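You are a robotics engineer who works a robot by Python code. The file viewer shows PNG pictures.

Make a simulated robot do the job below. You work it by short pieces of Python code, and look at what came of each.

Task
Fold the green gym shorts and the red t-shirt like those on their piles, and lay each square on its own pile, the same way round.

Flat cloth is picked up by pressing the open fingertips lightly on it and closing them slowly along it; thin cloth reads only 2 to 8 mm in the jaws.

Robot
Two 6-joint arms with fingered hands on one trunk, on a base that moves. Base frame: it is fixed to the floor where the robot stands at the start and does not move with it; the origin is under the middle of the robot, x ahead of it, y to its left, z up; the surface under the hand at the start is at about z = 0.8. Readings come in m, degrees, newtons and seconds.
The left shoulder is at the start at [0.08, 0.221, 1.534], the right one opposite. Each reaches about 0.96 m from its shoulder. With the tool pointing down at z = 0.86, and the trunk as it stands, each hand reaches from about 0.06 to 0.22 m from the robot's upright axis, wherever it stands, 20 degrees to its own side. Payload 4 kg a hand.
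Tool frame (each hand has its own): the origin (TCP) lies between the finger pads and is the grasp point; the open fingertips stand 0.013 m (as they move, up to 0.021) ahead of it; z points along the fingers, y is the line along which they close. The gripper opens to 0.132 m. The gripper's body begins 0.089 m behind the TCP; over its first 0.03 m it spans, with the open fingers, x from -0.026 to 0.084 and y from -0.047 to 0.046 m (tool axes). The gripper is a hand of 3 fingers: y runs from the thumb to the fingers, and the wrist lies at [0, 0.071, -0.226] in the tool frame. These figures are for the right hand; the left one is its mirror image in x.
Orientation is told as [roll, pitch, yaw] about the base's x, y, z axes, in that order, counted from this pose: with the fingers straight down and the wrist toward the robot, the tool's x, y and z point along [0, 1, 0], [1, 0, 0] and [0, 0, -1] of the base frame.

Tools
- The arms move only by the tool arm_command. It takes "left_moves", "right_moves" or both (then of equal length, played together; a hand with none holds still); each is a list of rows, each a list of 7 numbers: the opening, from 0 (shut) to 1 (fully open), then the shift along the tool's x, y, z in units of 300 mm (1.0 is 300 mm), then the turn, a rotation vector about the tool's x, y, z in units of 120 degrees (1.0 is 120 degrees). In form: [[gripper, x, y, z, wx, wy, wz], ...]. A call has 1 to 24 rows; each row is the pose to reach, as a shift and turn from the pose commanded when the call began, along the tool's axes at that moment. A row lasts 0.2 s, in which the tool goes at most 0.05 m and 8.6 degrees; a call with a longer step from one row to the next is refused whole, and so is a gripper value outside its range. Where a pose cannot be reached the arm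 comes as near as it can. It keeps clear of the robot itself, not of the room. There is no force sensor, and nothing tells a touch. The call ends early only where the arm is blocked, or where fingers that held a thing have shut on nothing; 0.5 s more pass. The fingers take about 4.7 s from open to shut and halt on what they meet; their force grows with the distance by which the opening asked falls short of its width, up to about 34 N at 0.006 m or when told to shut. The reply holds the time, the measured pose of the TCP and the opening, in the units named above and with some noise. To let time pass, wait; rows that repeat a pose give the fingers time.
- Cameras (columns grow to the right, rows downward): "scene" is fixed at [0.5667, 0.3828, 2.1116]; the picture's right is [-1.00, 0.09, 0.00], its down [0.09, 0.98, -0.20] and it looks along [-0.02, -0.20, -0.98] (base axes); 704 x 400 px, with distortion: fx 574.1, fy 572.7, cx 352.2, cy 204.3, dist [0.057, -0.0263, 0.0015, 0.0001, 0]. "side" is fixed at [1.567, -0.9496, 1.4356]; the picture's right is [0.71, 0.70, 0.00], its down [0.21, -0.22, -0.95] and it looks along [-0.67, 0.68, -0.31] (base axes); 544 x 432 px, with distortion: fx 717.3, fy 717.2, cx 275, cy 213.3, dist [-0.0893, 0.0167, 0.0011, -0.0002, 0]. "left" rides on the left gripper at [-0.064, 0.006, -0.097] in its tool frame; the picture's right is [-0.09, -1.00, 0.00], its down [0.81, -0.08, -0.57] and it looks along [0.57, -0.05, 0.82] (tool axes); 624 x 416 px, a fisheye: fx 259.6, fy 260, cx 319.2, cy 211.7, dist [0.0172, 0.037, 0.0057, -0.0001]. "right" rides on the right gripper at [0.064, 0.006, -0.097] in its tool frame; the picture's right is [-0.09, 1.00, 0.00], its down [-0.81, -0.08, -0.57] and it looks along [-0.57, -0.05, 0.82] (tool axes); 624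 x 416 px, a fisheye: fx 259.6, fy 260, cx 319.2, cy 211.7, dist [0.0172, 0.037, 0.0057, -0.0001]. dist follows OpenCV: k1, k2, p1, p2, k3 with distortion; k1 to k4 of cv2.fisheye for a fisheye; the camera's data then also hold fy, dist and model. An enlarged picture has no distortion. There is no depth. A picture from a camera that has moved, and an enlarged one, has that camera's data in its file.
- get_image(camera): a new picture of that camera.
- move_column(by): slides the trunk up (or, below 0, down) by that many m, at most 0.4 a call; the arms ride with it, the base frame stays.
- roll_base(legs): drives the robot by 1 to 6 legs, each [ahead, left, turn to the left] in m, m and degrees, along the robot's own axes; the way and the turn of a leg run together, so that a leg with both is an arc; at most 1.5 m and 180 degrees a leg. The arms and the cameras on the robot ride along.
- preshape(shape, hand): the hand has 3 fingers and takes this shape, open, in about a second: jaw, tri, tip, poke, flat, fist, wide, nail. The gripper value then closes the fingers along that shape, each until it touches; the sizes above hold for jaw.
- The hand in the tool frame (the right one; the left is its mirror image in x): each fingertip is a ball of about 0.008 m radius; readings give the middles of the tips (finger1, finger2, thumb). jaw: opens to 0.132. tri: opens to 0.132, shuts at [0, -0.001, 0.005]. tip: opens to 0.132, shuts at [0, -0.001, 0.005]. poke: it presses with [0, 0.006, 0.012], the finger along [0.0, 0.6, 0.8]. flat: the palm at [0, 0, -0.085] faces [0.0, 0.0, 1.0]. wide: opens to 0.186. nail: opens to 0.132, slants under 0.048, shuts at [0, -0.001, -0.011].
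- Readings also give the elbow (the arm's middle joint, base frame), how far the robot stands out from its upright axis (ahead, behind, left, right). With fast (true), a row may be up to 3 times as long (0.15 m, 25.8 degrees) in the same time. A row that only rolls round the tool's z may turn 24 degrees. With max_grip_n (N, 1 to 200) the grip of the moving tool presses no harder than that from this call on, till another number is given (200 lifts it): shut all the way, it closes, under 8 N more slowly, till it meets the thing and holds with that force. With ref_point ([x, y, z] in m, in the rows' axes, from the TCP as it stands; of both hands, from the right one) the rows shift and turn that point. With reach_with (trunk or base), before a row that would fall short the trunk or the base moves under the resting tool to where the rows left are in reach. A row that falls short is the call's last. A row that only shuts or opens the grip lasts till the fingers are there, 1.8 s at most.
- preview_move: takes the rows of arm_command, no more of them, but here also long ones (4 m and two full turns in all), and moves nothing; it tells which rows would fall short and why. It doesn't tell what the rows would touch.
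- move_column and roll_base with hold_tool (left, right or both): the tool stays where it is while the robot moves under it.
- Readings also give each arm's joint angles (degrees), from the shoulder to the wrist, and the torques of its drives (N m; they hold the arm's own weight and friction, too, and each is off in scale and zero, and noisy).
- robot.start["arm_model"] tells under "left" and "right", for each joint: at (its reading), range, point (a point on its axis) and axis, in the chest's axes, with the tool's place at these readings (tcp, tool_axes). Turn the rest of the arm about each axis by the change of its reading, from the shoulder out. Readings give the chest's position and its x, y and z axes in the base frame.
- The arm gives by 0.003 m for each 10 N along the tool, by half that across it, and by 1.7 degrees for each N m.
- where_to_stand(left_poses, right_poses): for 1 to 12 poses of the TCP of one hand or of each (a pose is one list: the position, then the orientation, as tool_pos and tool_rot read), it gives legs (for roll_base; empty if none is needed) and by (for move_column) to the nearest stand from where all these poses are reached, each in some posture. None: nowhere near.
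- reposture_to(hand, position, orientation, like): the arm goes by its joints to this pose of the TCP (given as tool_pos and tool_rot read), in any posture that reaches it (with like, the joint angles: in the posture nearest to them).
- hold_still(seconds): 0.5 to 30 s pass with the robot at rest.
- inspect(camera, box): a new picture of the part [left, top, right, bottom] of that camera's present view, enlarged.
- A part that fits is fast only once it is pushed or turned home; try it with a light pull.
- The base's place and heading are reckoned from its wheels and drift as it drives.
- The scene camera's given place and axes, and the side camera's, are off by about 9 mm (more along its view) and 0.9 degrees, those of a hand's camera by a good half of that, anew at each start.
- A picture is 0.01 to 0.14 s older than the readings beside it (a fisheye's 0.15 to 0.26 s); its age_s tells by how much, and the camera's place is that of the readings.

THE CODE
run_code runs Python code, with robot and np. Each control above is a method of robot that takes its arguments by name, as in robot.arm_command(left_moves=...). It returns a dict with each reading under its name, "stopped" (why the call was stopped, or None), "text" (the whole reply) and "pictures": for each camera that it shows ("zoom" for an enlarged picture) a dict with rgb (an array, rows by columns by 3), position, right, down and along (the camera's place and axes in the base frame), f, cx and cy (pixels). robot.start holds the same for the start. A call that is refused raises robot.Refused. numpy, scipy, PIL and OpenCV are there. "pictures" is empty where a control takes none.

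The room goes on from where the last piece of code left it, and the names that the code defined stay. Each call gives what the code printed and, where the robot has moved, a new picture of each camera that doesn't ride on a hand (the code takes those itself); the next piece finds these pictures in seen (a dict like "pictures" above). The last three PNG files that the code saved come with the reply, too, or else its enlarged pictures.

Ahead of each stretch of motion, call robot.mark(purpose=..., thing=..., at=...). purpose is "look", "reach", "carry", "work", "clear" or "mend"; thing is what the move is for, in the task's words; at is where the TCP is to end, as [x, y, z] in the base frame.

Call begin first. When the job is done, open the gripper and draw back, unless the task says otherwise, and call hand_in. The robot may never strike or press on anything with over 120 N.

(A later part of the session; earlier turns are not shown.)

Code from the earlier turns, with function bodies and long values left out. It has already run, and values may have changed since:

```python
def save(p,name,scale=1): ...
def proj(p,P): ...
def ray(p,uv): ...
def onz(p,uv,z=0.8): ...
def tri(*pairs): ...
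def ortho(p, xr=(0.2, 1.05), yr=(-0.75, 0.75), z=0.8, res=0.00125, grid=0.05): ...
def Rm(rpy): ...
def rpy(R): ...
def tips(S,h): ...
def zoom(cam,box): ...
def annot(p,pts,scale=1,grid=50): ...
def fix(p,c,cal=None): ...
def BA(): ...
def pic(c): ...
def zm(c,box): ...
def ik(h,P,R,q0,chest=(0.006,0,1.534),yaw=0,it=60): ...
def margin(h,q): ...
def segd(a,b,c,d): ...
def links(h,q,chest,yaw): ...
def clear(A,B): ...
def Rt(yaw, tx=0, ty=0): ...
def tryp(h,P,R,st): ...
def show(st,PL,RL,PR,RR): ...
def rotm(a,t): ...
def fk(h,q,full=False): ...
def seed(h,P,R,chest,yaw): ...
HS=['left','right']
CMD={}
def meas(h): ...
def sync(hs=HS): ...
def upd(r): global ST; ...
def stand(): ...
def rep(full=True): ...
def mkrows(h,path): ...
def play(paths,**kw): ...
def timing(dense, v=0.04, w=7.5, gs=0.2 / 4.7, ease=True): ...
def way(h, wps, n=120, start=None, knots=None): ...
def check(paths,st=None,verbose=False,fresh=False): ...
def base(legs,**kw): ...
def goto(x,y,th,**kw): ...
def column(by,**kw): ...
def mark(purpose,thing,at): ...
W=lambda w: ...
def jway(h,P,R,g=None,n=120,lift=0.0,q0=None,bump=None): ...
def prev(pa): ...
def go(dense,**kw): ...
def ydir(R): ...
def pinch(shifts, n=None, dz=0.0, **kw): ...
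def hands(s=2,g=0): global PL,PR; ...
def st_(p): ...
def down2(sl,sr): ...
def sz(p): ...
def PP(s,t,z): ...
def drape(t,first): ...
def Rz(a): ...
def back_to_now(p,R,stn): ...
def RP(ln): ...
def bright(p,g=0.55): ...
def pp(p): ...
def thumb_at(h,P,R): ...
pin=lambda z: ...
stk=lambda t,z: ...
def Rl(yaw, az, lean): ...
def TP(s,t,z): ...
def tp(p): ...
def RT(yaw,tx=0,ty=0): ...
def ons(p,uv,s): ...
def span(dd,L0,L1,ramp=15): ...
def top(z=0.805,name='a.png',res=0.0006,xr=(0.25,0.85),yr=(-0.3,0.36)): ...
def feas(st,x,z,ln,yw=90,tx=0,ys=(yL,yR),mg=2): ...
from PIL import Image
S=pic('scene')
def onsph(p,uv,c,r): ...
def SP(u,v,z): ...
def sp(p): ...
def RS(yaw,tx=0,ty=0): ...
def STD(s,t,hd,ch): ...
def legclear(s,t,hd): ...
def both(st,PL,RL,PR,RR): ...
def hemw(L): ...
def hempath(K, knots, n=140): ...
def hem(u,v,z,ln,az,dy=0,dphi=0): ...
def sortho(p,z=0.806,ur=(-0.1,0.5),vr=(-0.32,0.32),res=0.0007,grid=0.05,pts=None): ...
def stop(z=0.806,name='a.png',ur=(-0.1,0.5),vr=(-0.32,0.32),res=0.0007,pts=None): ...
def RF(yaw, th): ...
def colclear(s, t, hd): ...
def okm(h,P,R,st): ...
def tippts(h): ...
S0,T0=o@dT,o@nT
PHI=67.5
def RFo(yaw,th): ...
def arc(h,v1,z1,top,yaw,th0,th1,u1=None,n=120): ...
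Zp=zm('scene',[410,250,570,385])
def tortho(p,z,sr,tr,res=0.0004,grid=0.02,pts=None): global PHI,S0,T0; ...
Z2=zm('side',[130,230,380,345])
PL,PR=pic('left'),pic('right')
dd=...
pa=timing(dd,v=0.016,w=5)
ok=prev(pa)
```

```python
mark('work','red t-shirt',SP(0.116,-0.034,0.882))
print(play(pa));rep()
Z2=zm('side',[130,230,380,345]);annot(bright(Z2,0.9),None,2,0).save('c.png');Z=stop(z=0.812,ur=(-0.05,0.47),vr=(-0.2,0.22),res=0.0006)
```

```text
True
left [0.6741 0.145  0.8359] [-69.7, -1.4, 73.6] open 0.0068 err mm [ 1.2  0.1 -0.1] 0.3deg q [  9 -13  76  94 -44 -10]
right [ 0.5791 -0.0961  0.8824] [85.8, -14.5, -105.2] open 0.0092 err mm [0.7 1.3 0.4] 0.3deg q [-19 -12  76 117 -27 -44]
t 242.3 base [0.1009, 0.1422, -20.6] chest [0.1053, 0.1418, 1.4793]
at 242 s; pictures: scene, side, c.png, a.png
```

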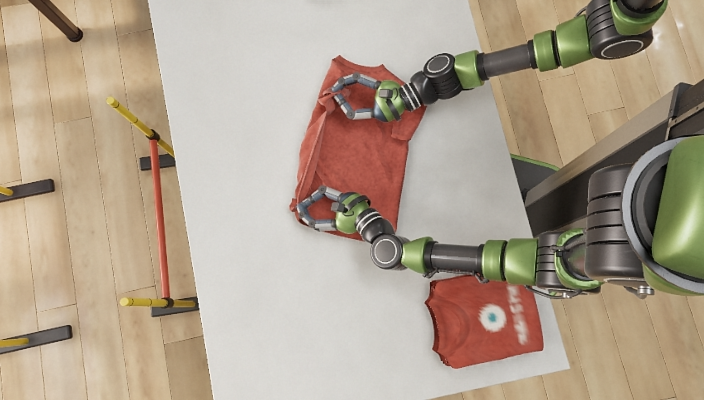

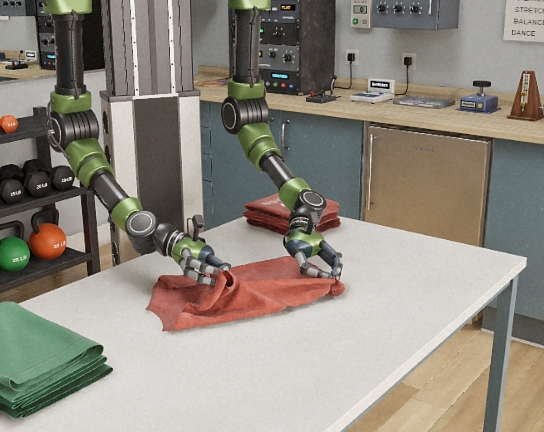

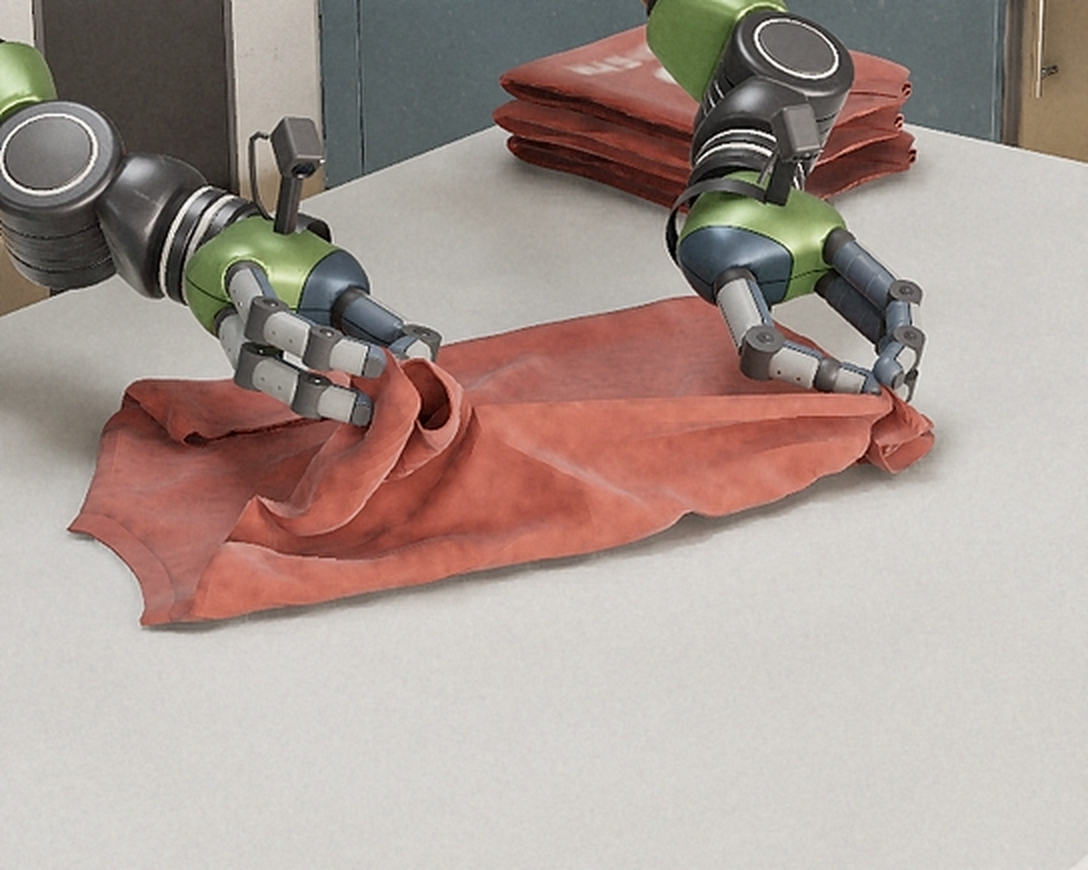

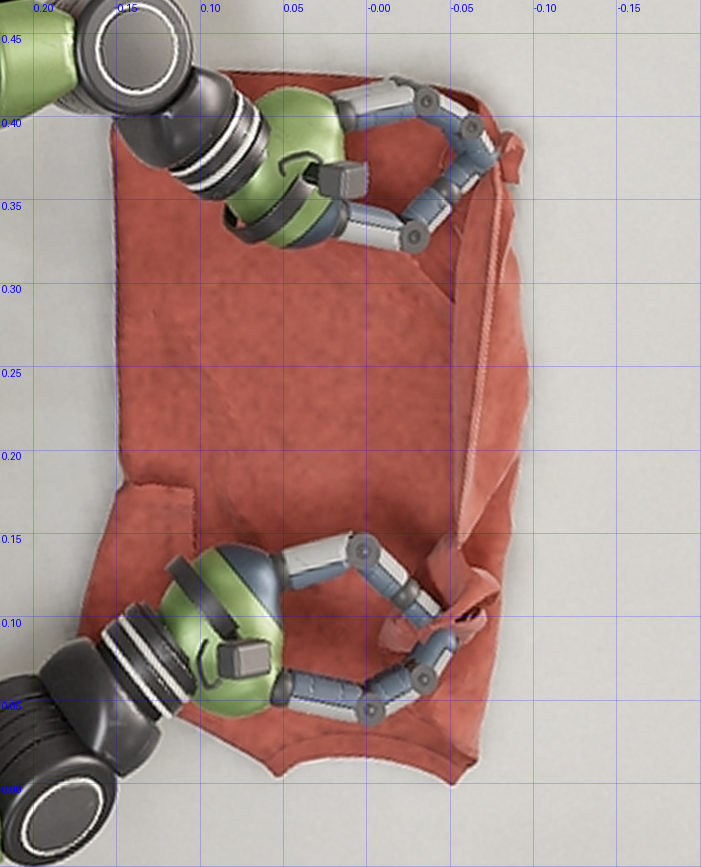

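```python
dd={'right':way('right',[(SP(0.121,0.004,0.866),RFo(-160,-86),0.0),(SP(0.121,0.012,0.864),RFo(-160,-86),W(0.016)),(SP(0.12,0.04,0.868),RFo(-162,-82),W(0.036)),(SP(0.11,0.085,0.885),RFo(-166,-62),W(0.04))]),
    'left':way('left',[(SP(0.378,-0.05,0.832),RFo(4,-70)),(SP(0.378,-0.05,0.832),RFo(4,-70)),(SP(0.378,-0.05,0.832),),(SP(0.378,-0.05,0.832),)])}
print(go(dd,v=0.018,w=6));rep()
Z2=zm('side',[130,230,380,345]);annot(bright(Z2,0.9),None,2,0).save('c.png');Z=stop(z=0.812,ur=(-0.05,0.47),vr=(-0.2,0.22),res=0.0006)
PL,PR=pic('left'),pic('right');annot(PR,None,2,0).save('b.png')
```

```text
rows 14 clear 0.152 min elbow/wrist z 0.898 {'right': 'err 0.0002 margin 35 jump 24 minz 0.864', 'left': 'err 0.0001 margin 53 jump 1 minz 0.832'}
True
left [0.6664 0.1502 0.832 ] [-69.7, -1.4, 73.6] open 0.0068 err mm [0.4 0.2 0. ] 0.3deg q [ 10 -14  76  95 -45 -11]
right [ 0.4627 -0.0693  0.8862] [61.7, -7.4, -102.1] open 0.0384 err mm [0.3 1.1 1.2] 0.2deg q [-24 -31 104  64 -25  29]
t 245.5 base [0.1009, 0.1422, -20.6] chest [0.1044, 0.1418, 1.4793]
at 245 s; pictures: scene, side, c.png, a.png, b.png
```

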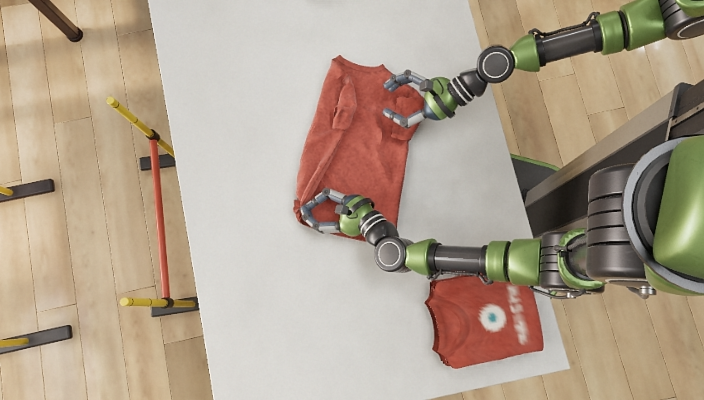

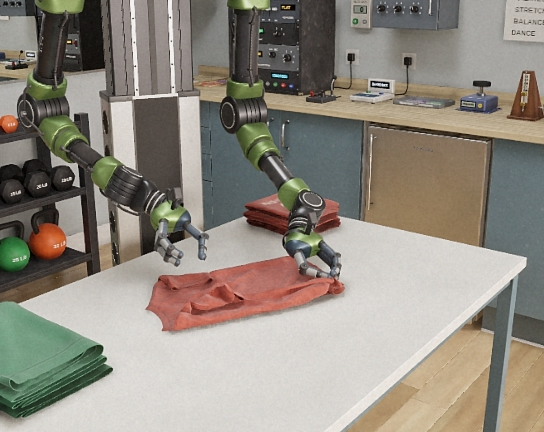

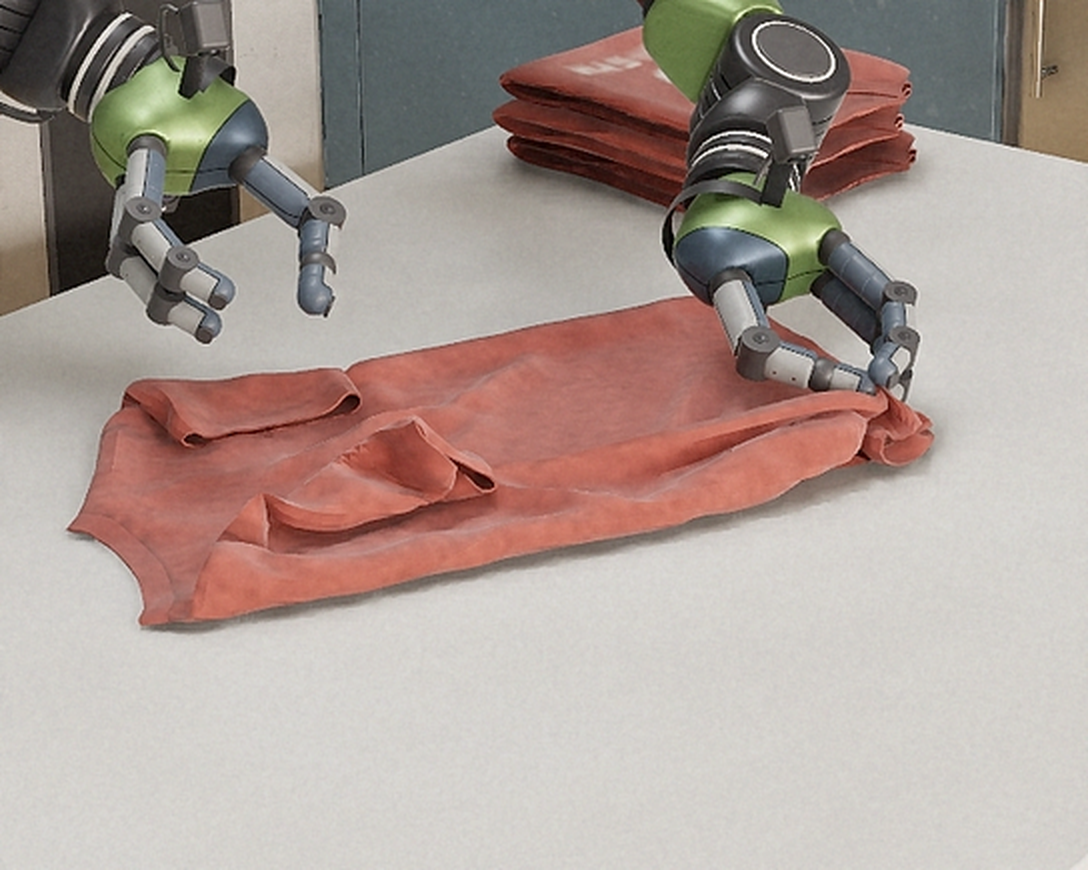

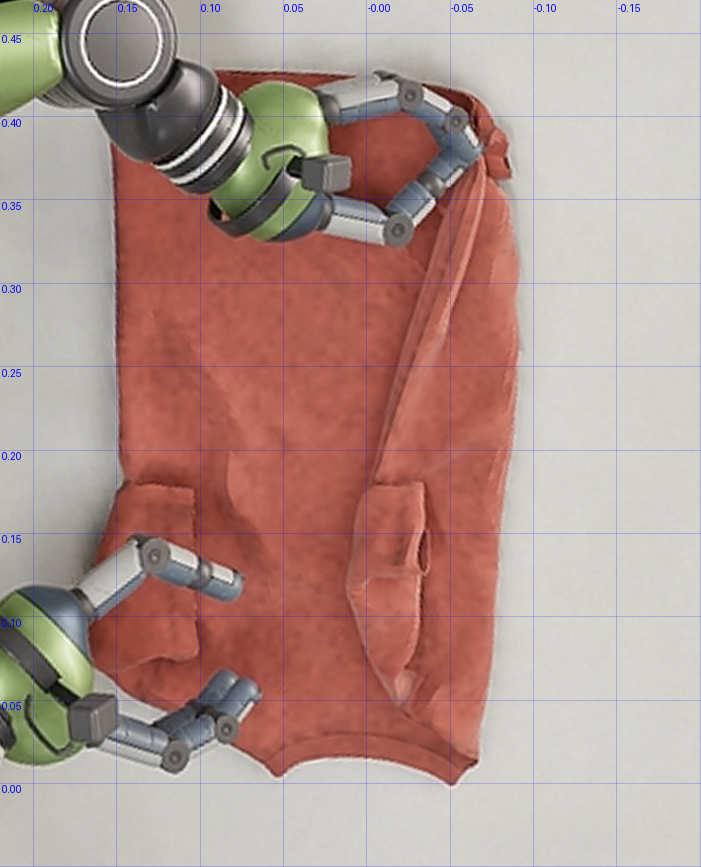

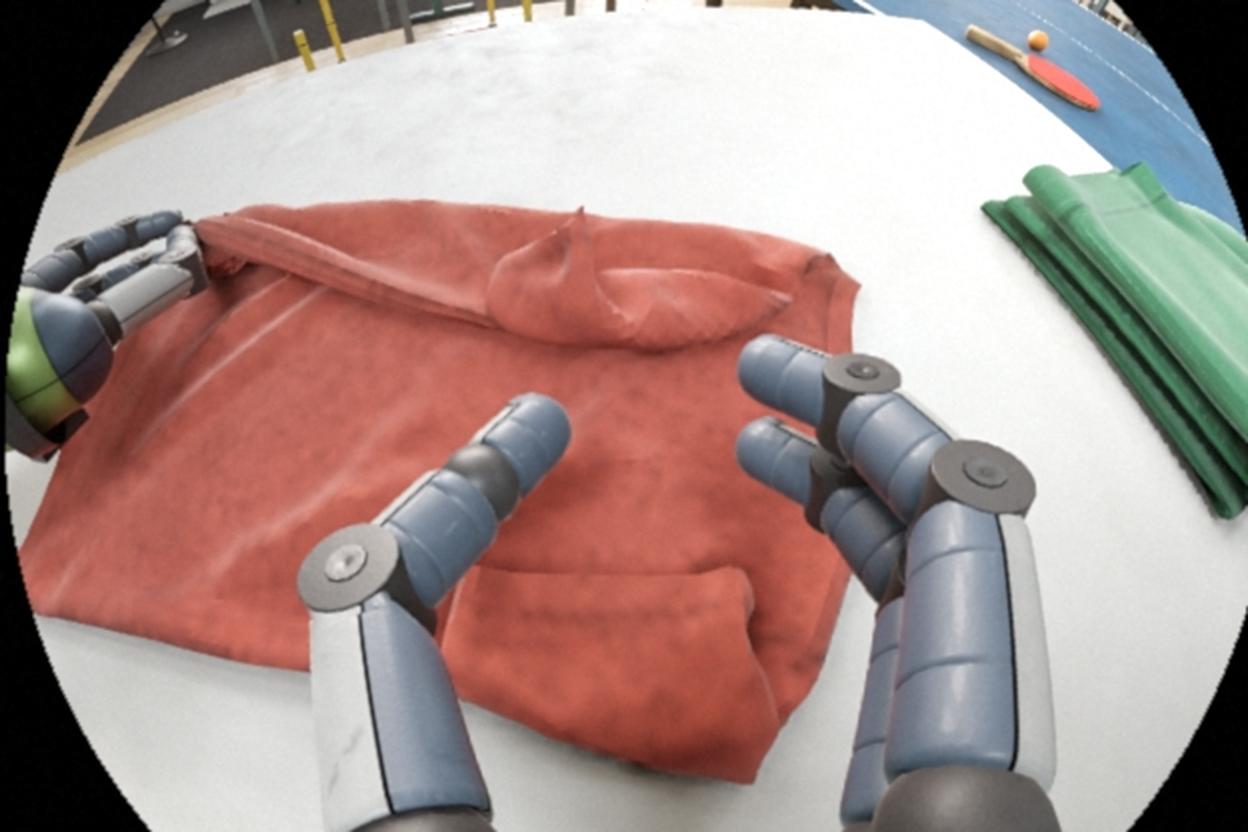

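```python
for a,b in [((208.5,208.5),(290.5,103.5)),((132,248),(395,149)),((246,243),(246,134)),((170,229),(315,168))]:
    X,e=tri((Z2,a),(PR,b));print(sp(X),e)
Z3=zm('side',[175,265,265,325]);annot(bright(Z3,0.85),None,2,50).save('a.png')
Z4=zm('scene',[300,60,400,150]);annot(bright(Z4,0.85),None,2,50).save('b.png')
```

```text
[ 0.141 -0.028  0.858] [0.0028, 0.0028]
[ 0.06  -0.013  0.831] [0.0118, 0.0118]
[ 0.182 -0.031  0.816] [0.0007, 0.0007]
[0.119 0.012 0.826] [0.003, 0.003]
at 245 s; pictures: a.png, b.png
```

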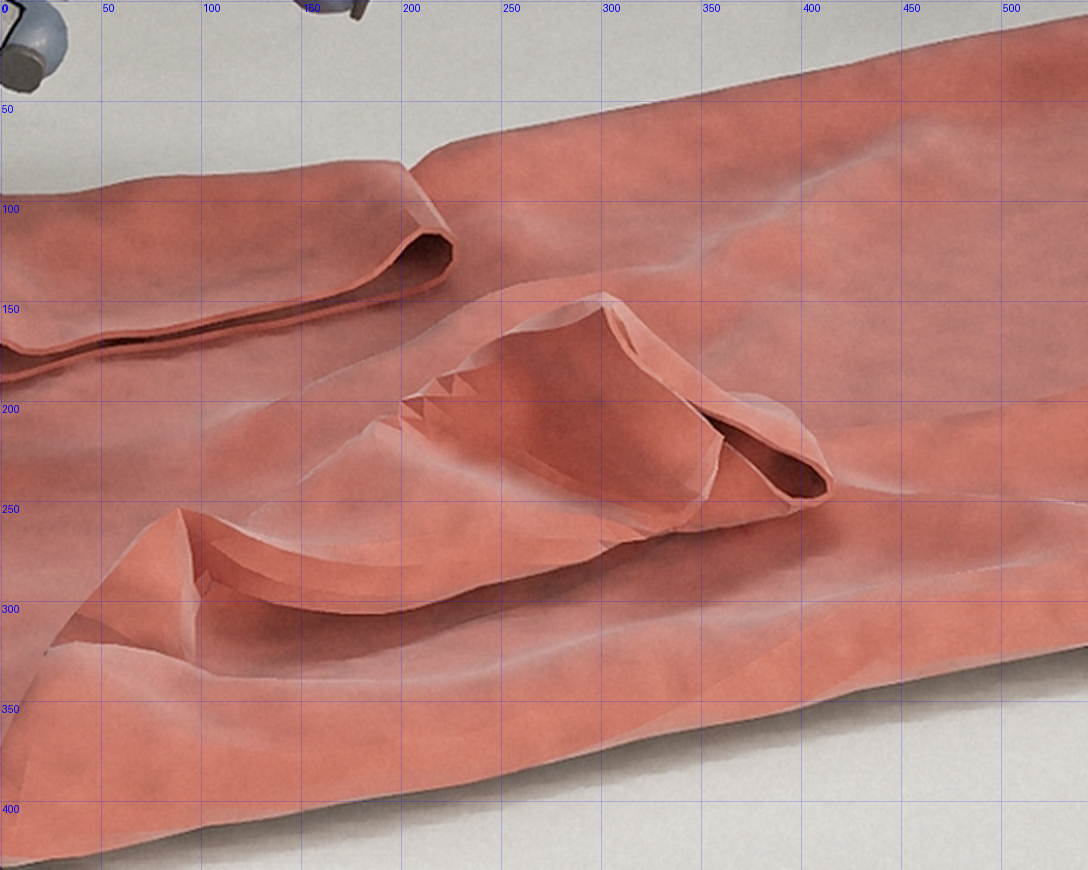

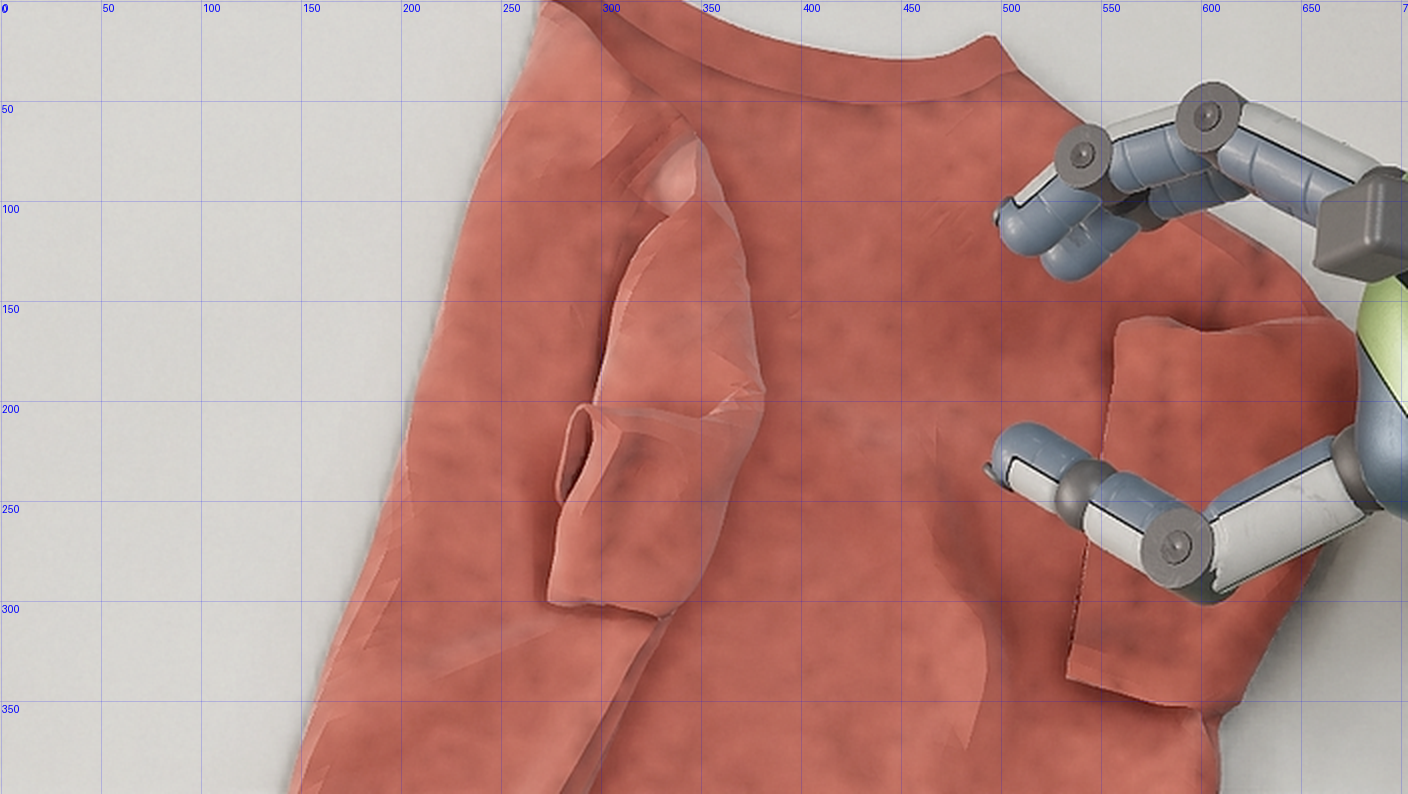

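```python
mark('mend','red t-shirt',SP(0.123,0.06,0.825))
Rv=RF(-180,0);g=W(0.04)
dd={'right':way('right',[(SP(0.118,0.0,0.90),RF(-178,-30),g),(SP(0.123,-0.052,0.875),RF(-180,-5),g),(SP(0.123,-0.056,0.829),Rv,g)],knots=[0,2,3.3,4.3])}
d2=way('right',[(SP(0.123,-0.035,0.828),),(SP(0.123,-0.012,0.833),),(SP(0.121,0.012,0.832),),(SP(0.119,0.035,0.824),),(SP(0.117,0.055,0.822),),(SP(0.112,0.07,0.85),),(SP(0.10,0.11,0.868),)],start=dd['right'][-1],knots=[0,1,2,3,4,5,6,7.5])
pa=timing(dd,v=0.03,w=7.5);pb=timing({'right':d2},v=0.016);pa={'right':pa['right']+pb['right']};check(pa)
if prev(pa): print(play(pa))
rep()
Z2=zm('side',[130,230,380,345]);annot(bright(Z2,0.9),None,2,0).save('c.png');Z=stop(z=0.812,ur=(-0.05,0.47),vr=(-0.2,0.22),res=0.0006)
PL,PR=pic('left'),pic('right');annot(PR,None,2,0).save('b.png')
```

```text
rows 25 clear 0.158 min elbow/wrist z 0.914 {'right': 'err 0.0002 margin 26 jump 15 minz 0.822'}
True
left [0.6669 0.1501 0.8317] [-69.7, -1.4, 73.6] open 0.0068 err mm [ 0.9  0.1 -0.3] 0.3deg q [ 10 -14  76  95 -45 -11]
right [ 0.4357 -0.0716  0.8687] [-0.2, 0.0, -106.0] open 0.0384 err mm [0.1 1.5 0.7] 0.2deg q [-12 -10 104  40 -89  99]
t 251.4 base [0.1009, 0.1422, -20.6] chest [0.1052, 0.1417, 1.4793]
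at 251 s; pictures: scene, side, c.png, a.png, b.png
```

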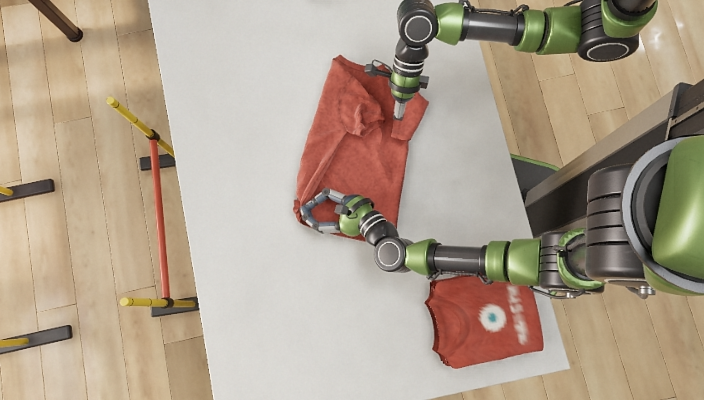

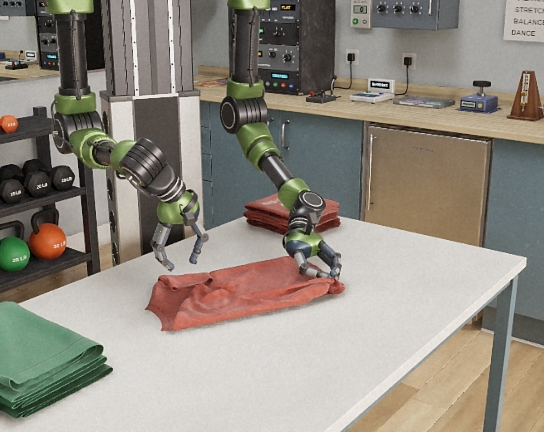

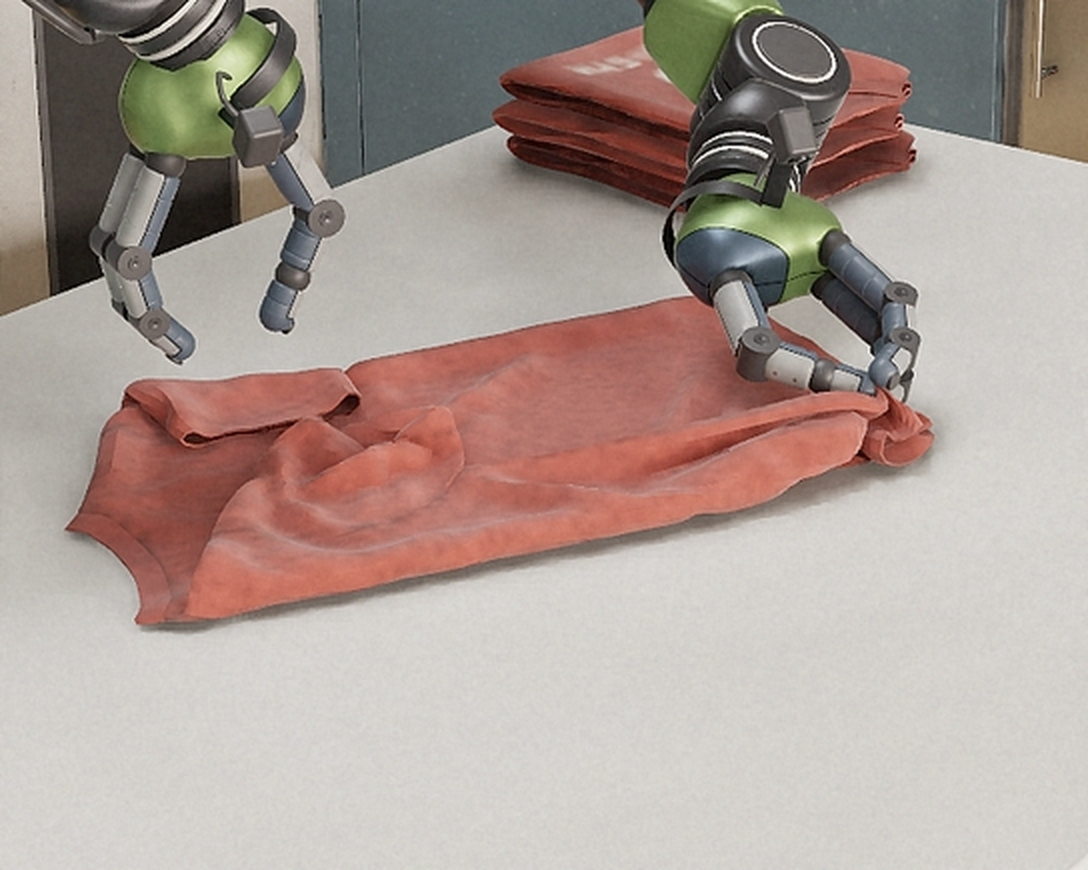

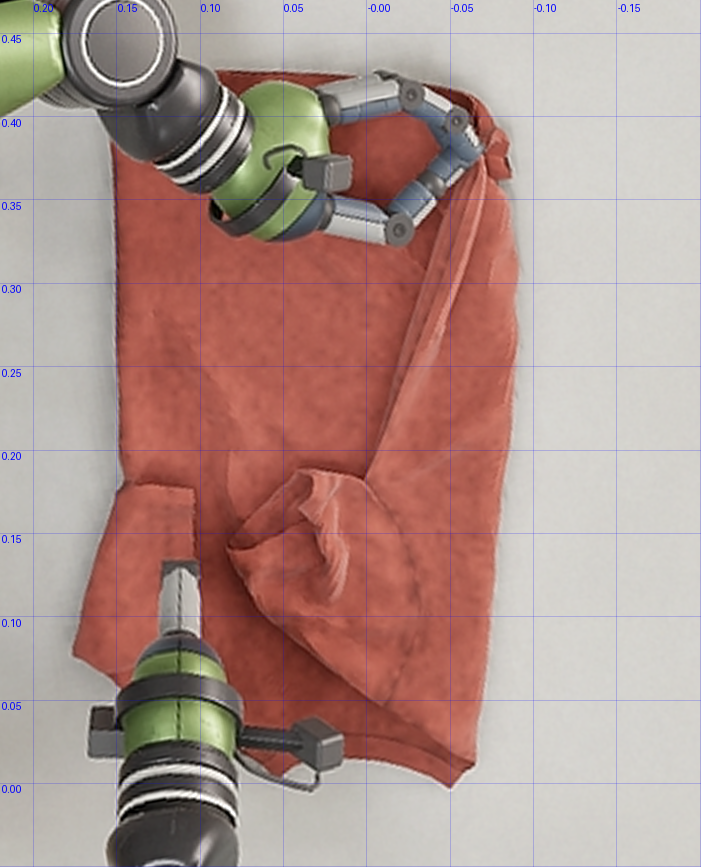

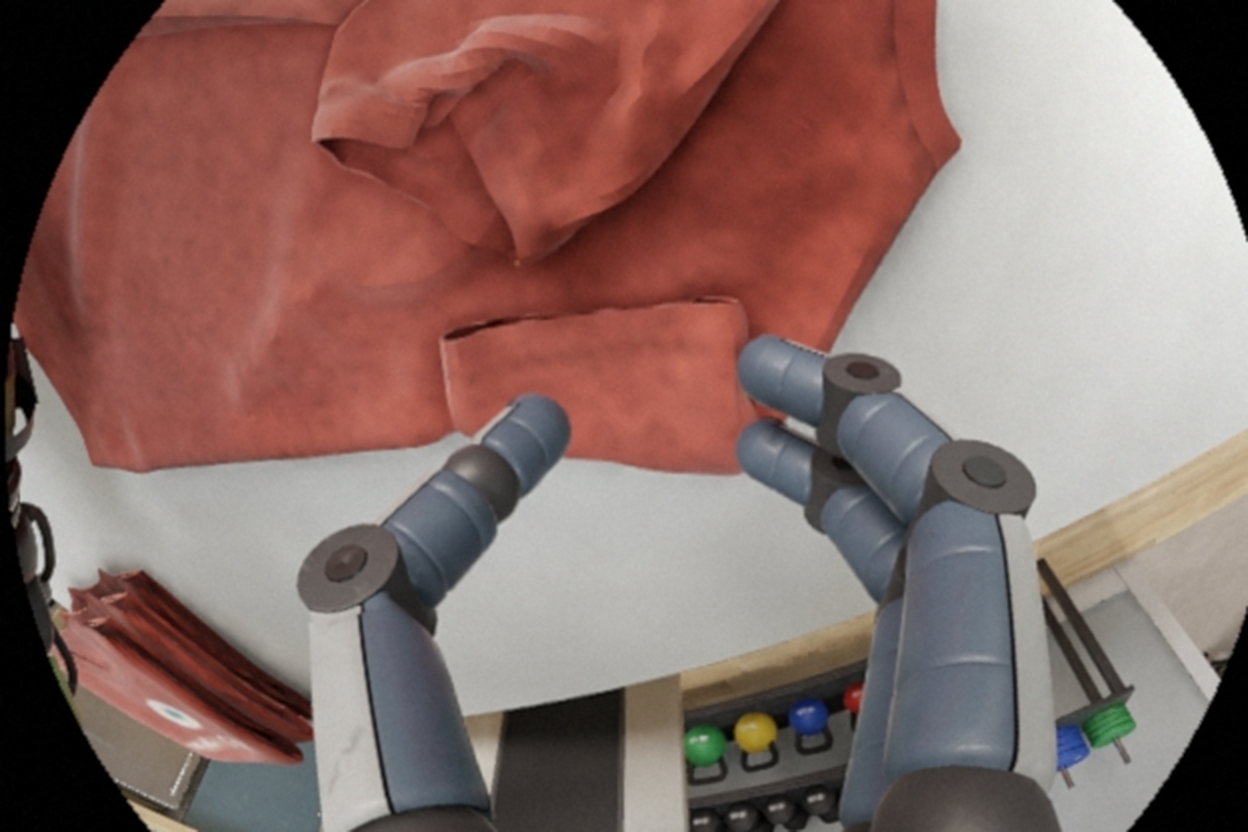

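```python
mark('clear','red t-shirt',SP(0.382,-0.03,0.86))
dd={'left':way('left',[(SP(0.384,-0.044,0.829),RFo(4,-70),0.0),(SP(0.388,-0.040,0.829),RFo(4,-69),W(0.022)),(SP(0.39,-0.03,0.845),RFo(5,-60),W(0.04)),(SP(0.39,-0.028,0.868),RFo(5,-45),W(0.04))],knots=[0,1,2,3,4])}
print(go(dd,v=0.014,w=6));rep()
Z2=zm('side',[240,240,370,320]);annot(bright(Z2,0.9),None,2,0).save('c.png');Z=stop(z=0.812,ur=(-0.05,0.47),vr=(-0.2,0.22),res=0.0006)
PL,PR=pic('left'),pic('right');annot(PL,None,2,0).save('b.png')
```

```text
rows 12 clear 0.187 min elbow/wrist z 0.908 {'left': 'err 0.0002 margin 48 jump 13 minz 0.829'}
True
left [0.6488 0.1688 0.8674] [-45.0, -0.4, 74.0] open 0.0386 err mm [ 0.6  1.2 -0.6] 0.4deg q [ 12 -17 100  56 -58  45]
right [ 0.436  -0.0715  0.8687] [-0.2, 0.0, -106.0] open 0.0384 err mm [0.4 1.6 0.7] 0.2deg q [-12 -10 104  40 -89  99]
t 254.2 base [0.1009, 0.1422, -20.6] chest [0.1053, 0.1417, 1.4793]
at 254 s; pictures: scene, side, c.png, a.png, b.png
```

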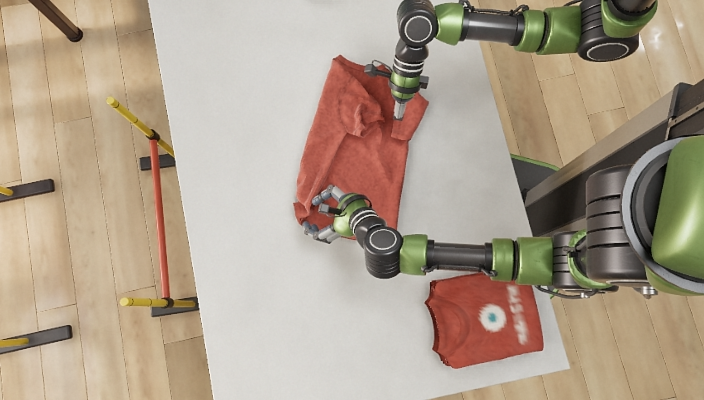

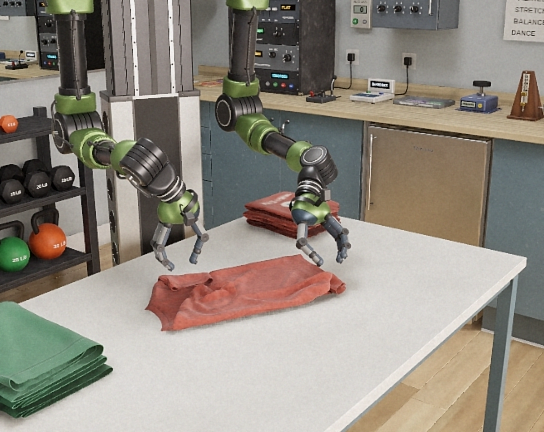

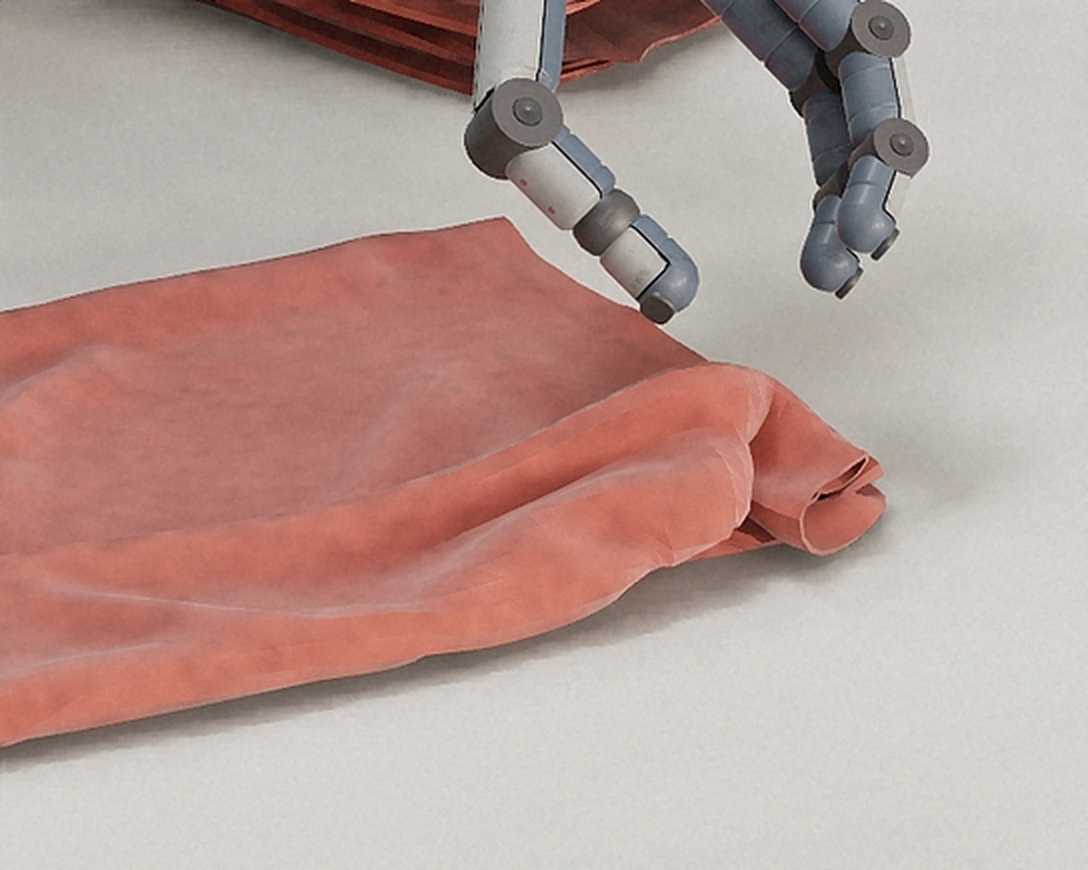

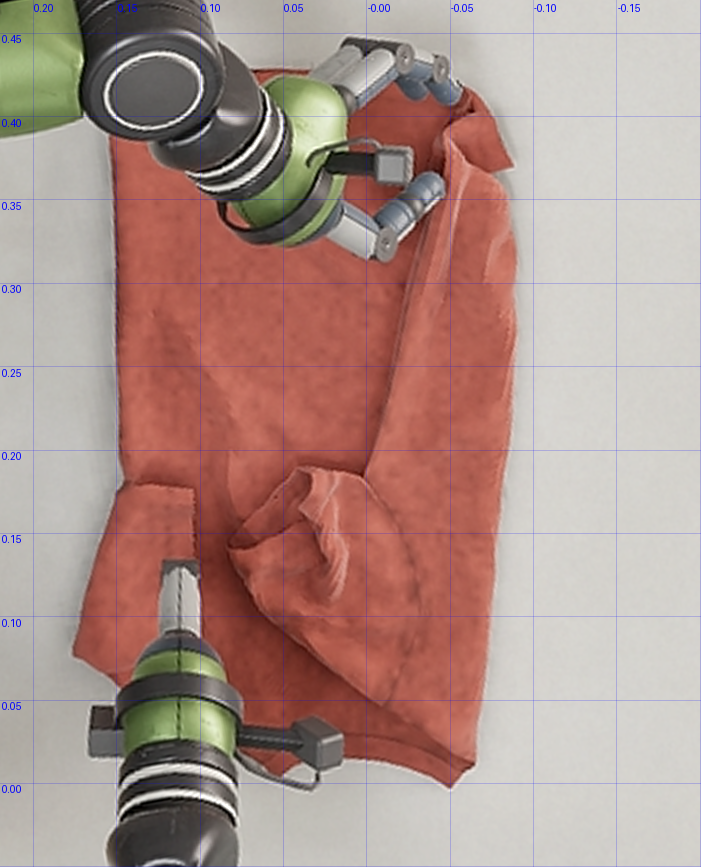

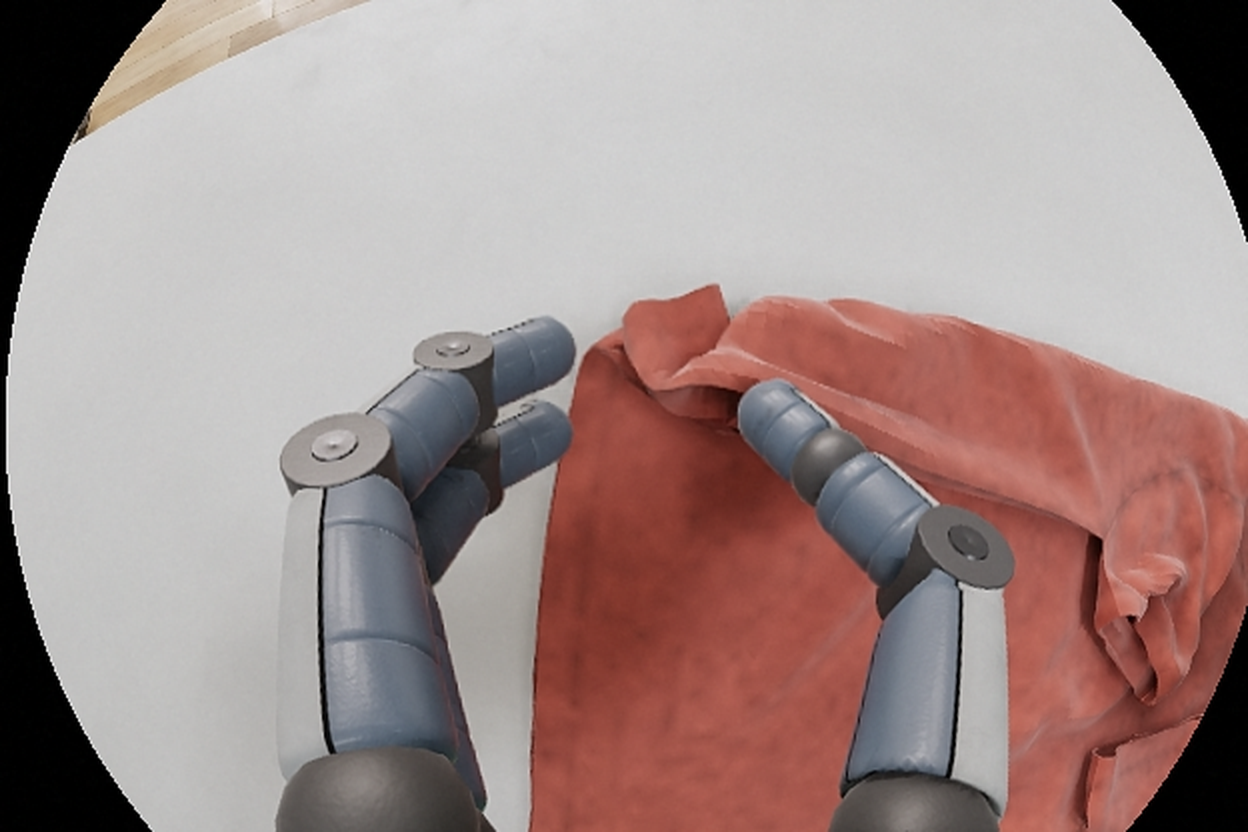

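```python
Z3=zm('side',[295,255,360,307]);annot(bright(Z3,0.85),None,2,50).save('a.png')
Z4=zm('scene',[275,180,345,240]);annot(bright(Z4,0.85),None,2,50).save('b.png')
Z5=zm('left',[270,125,420,225]);annot(bright(Z5,0.8),None,2,50).save('c.png')
```

```text
at 254 s; pictures: a.png, b.png, c.png
```

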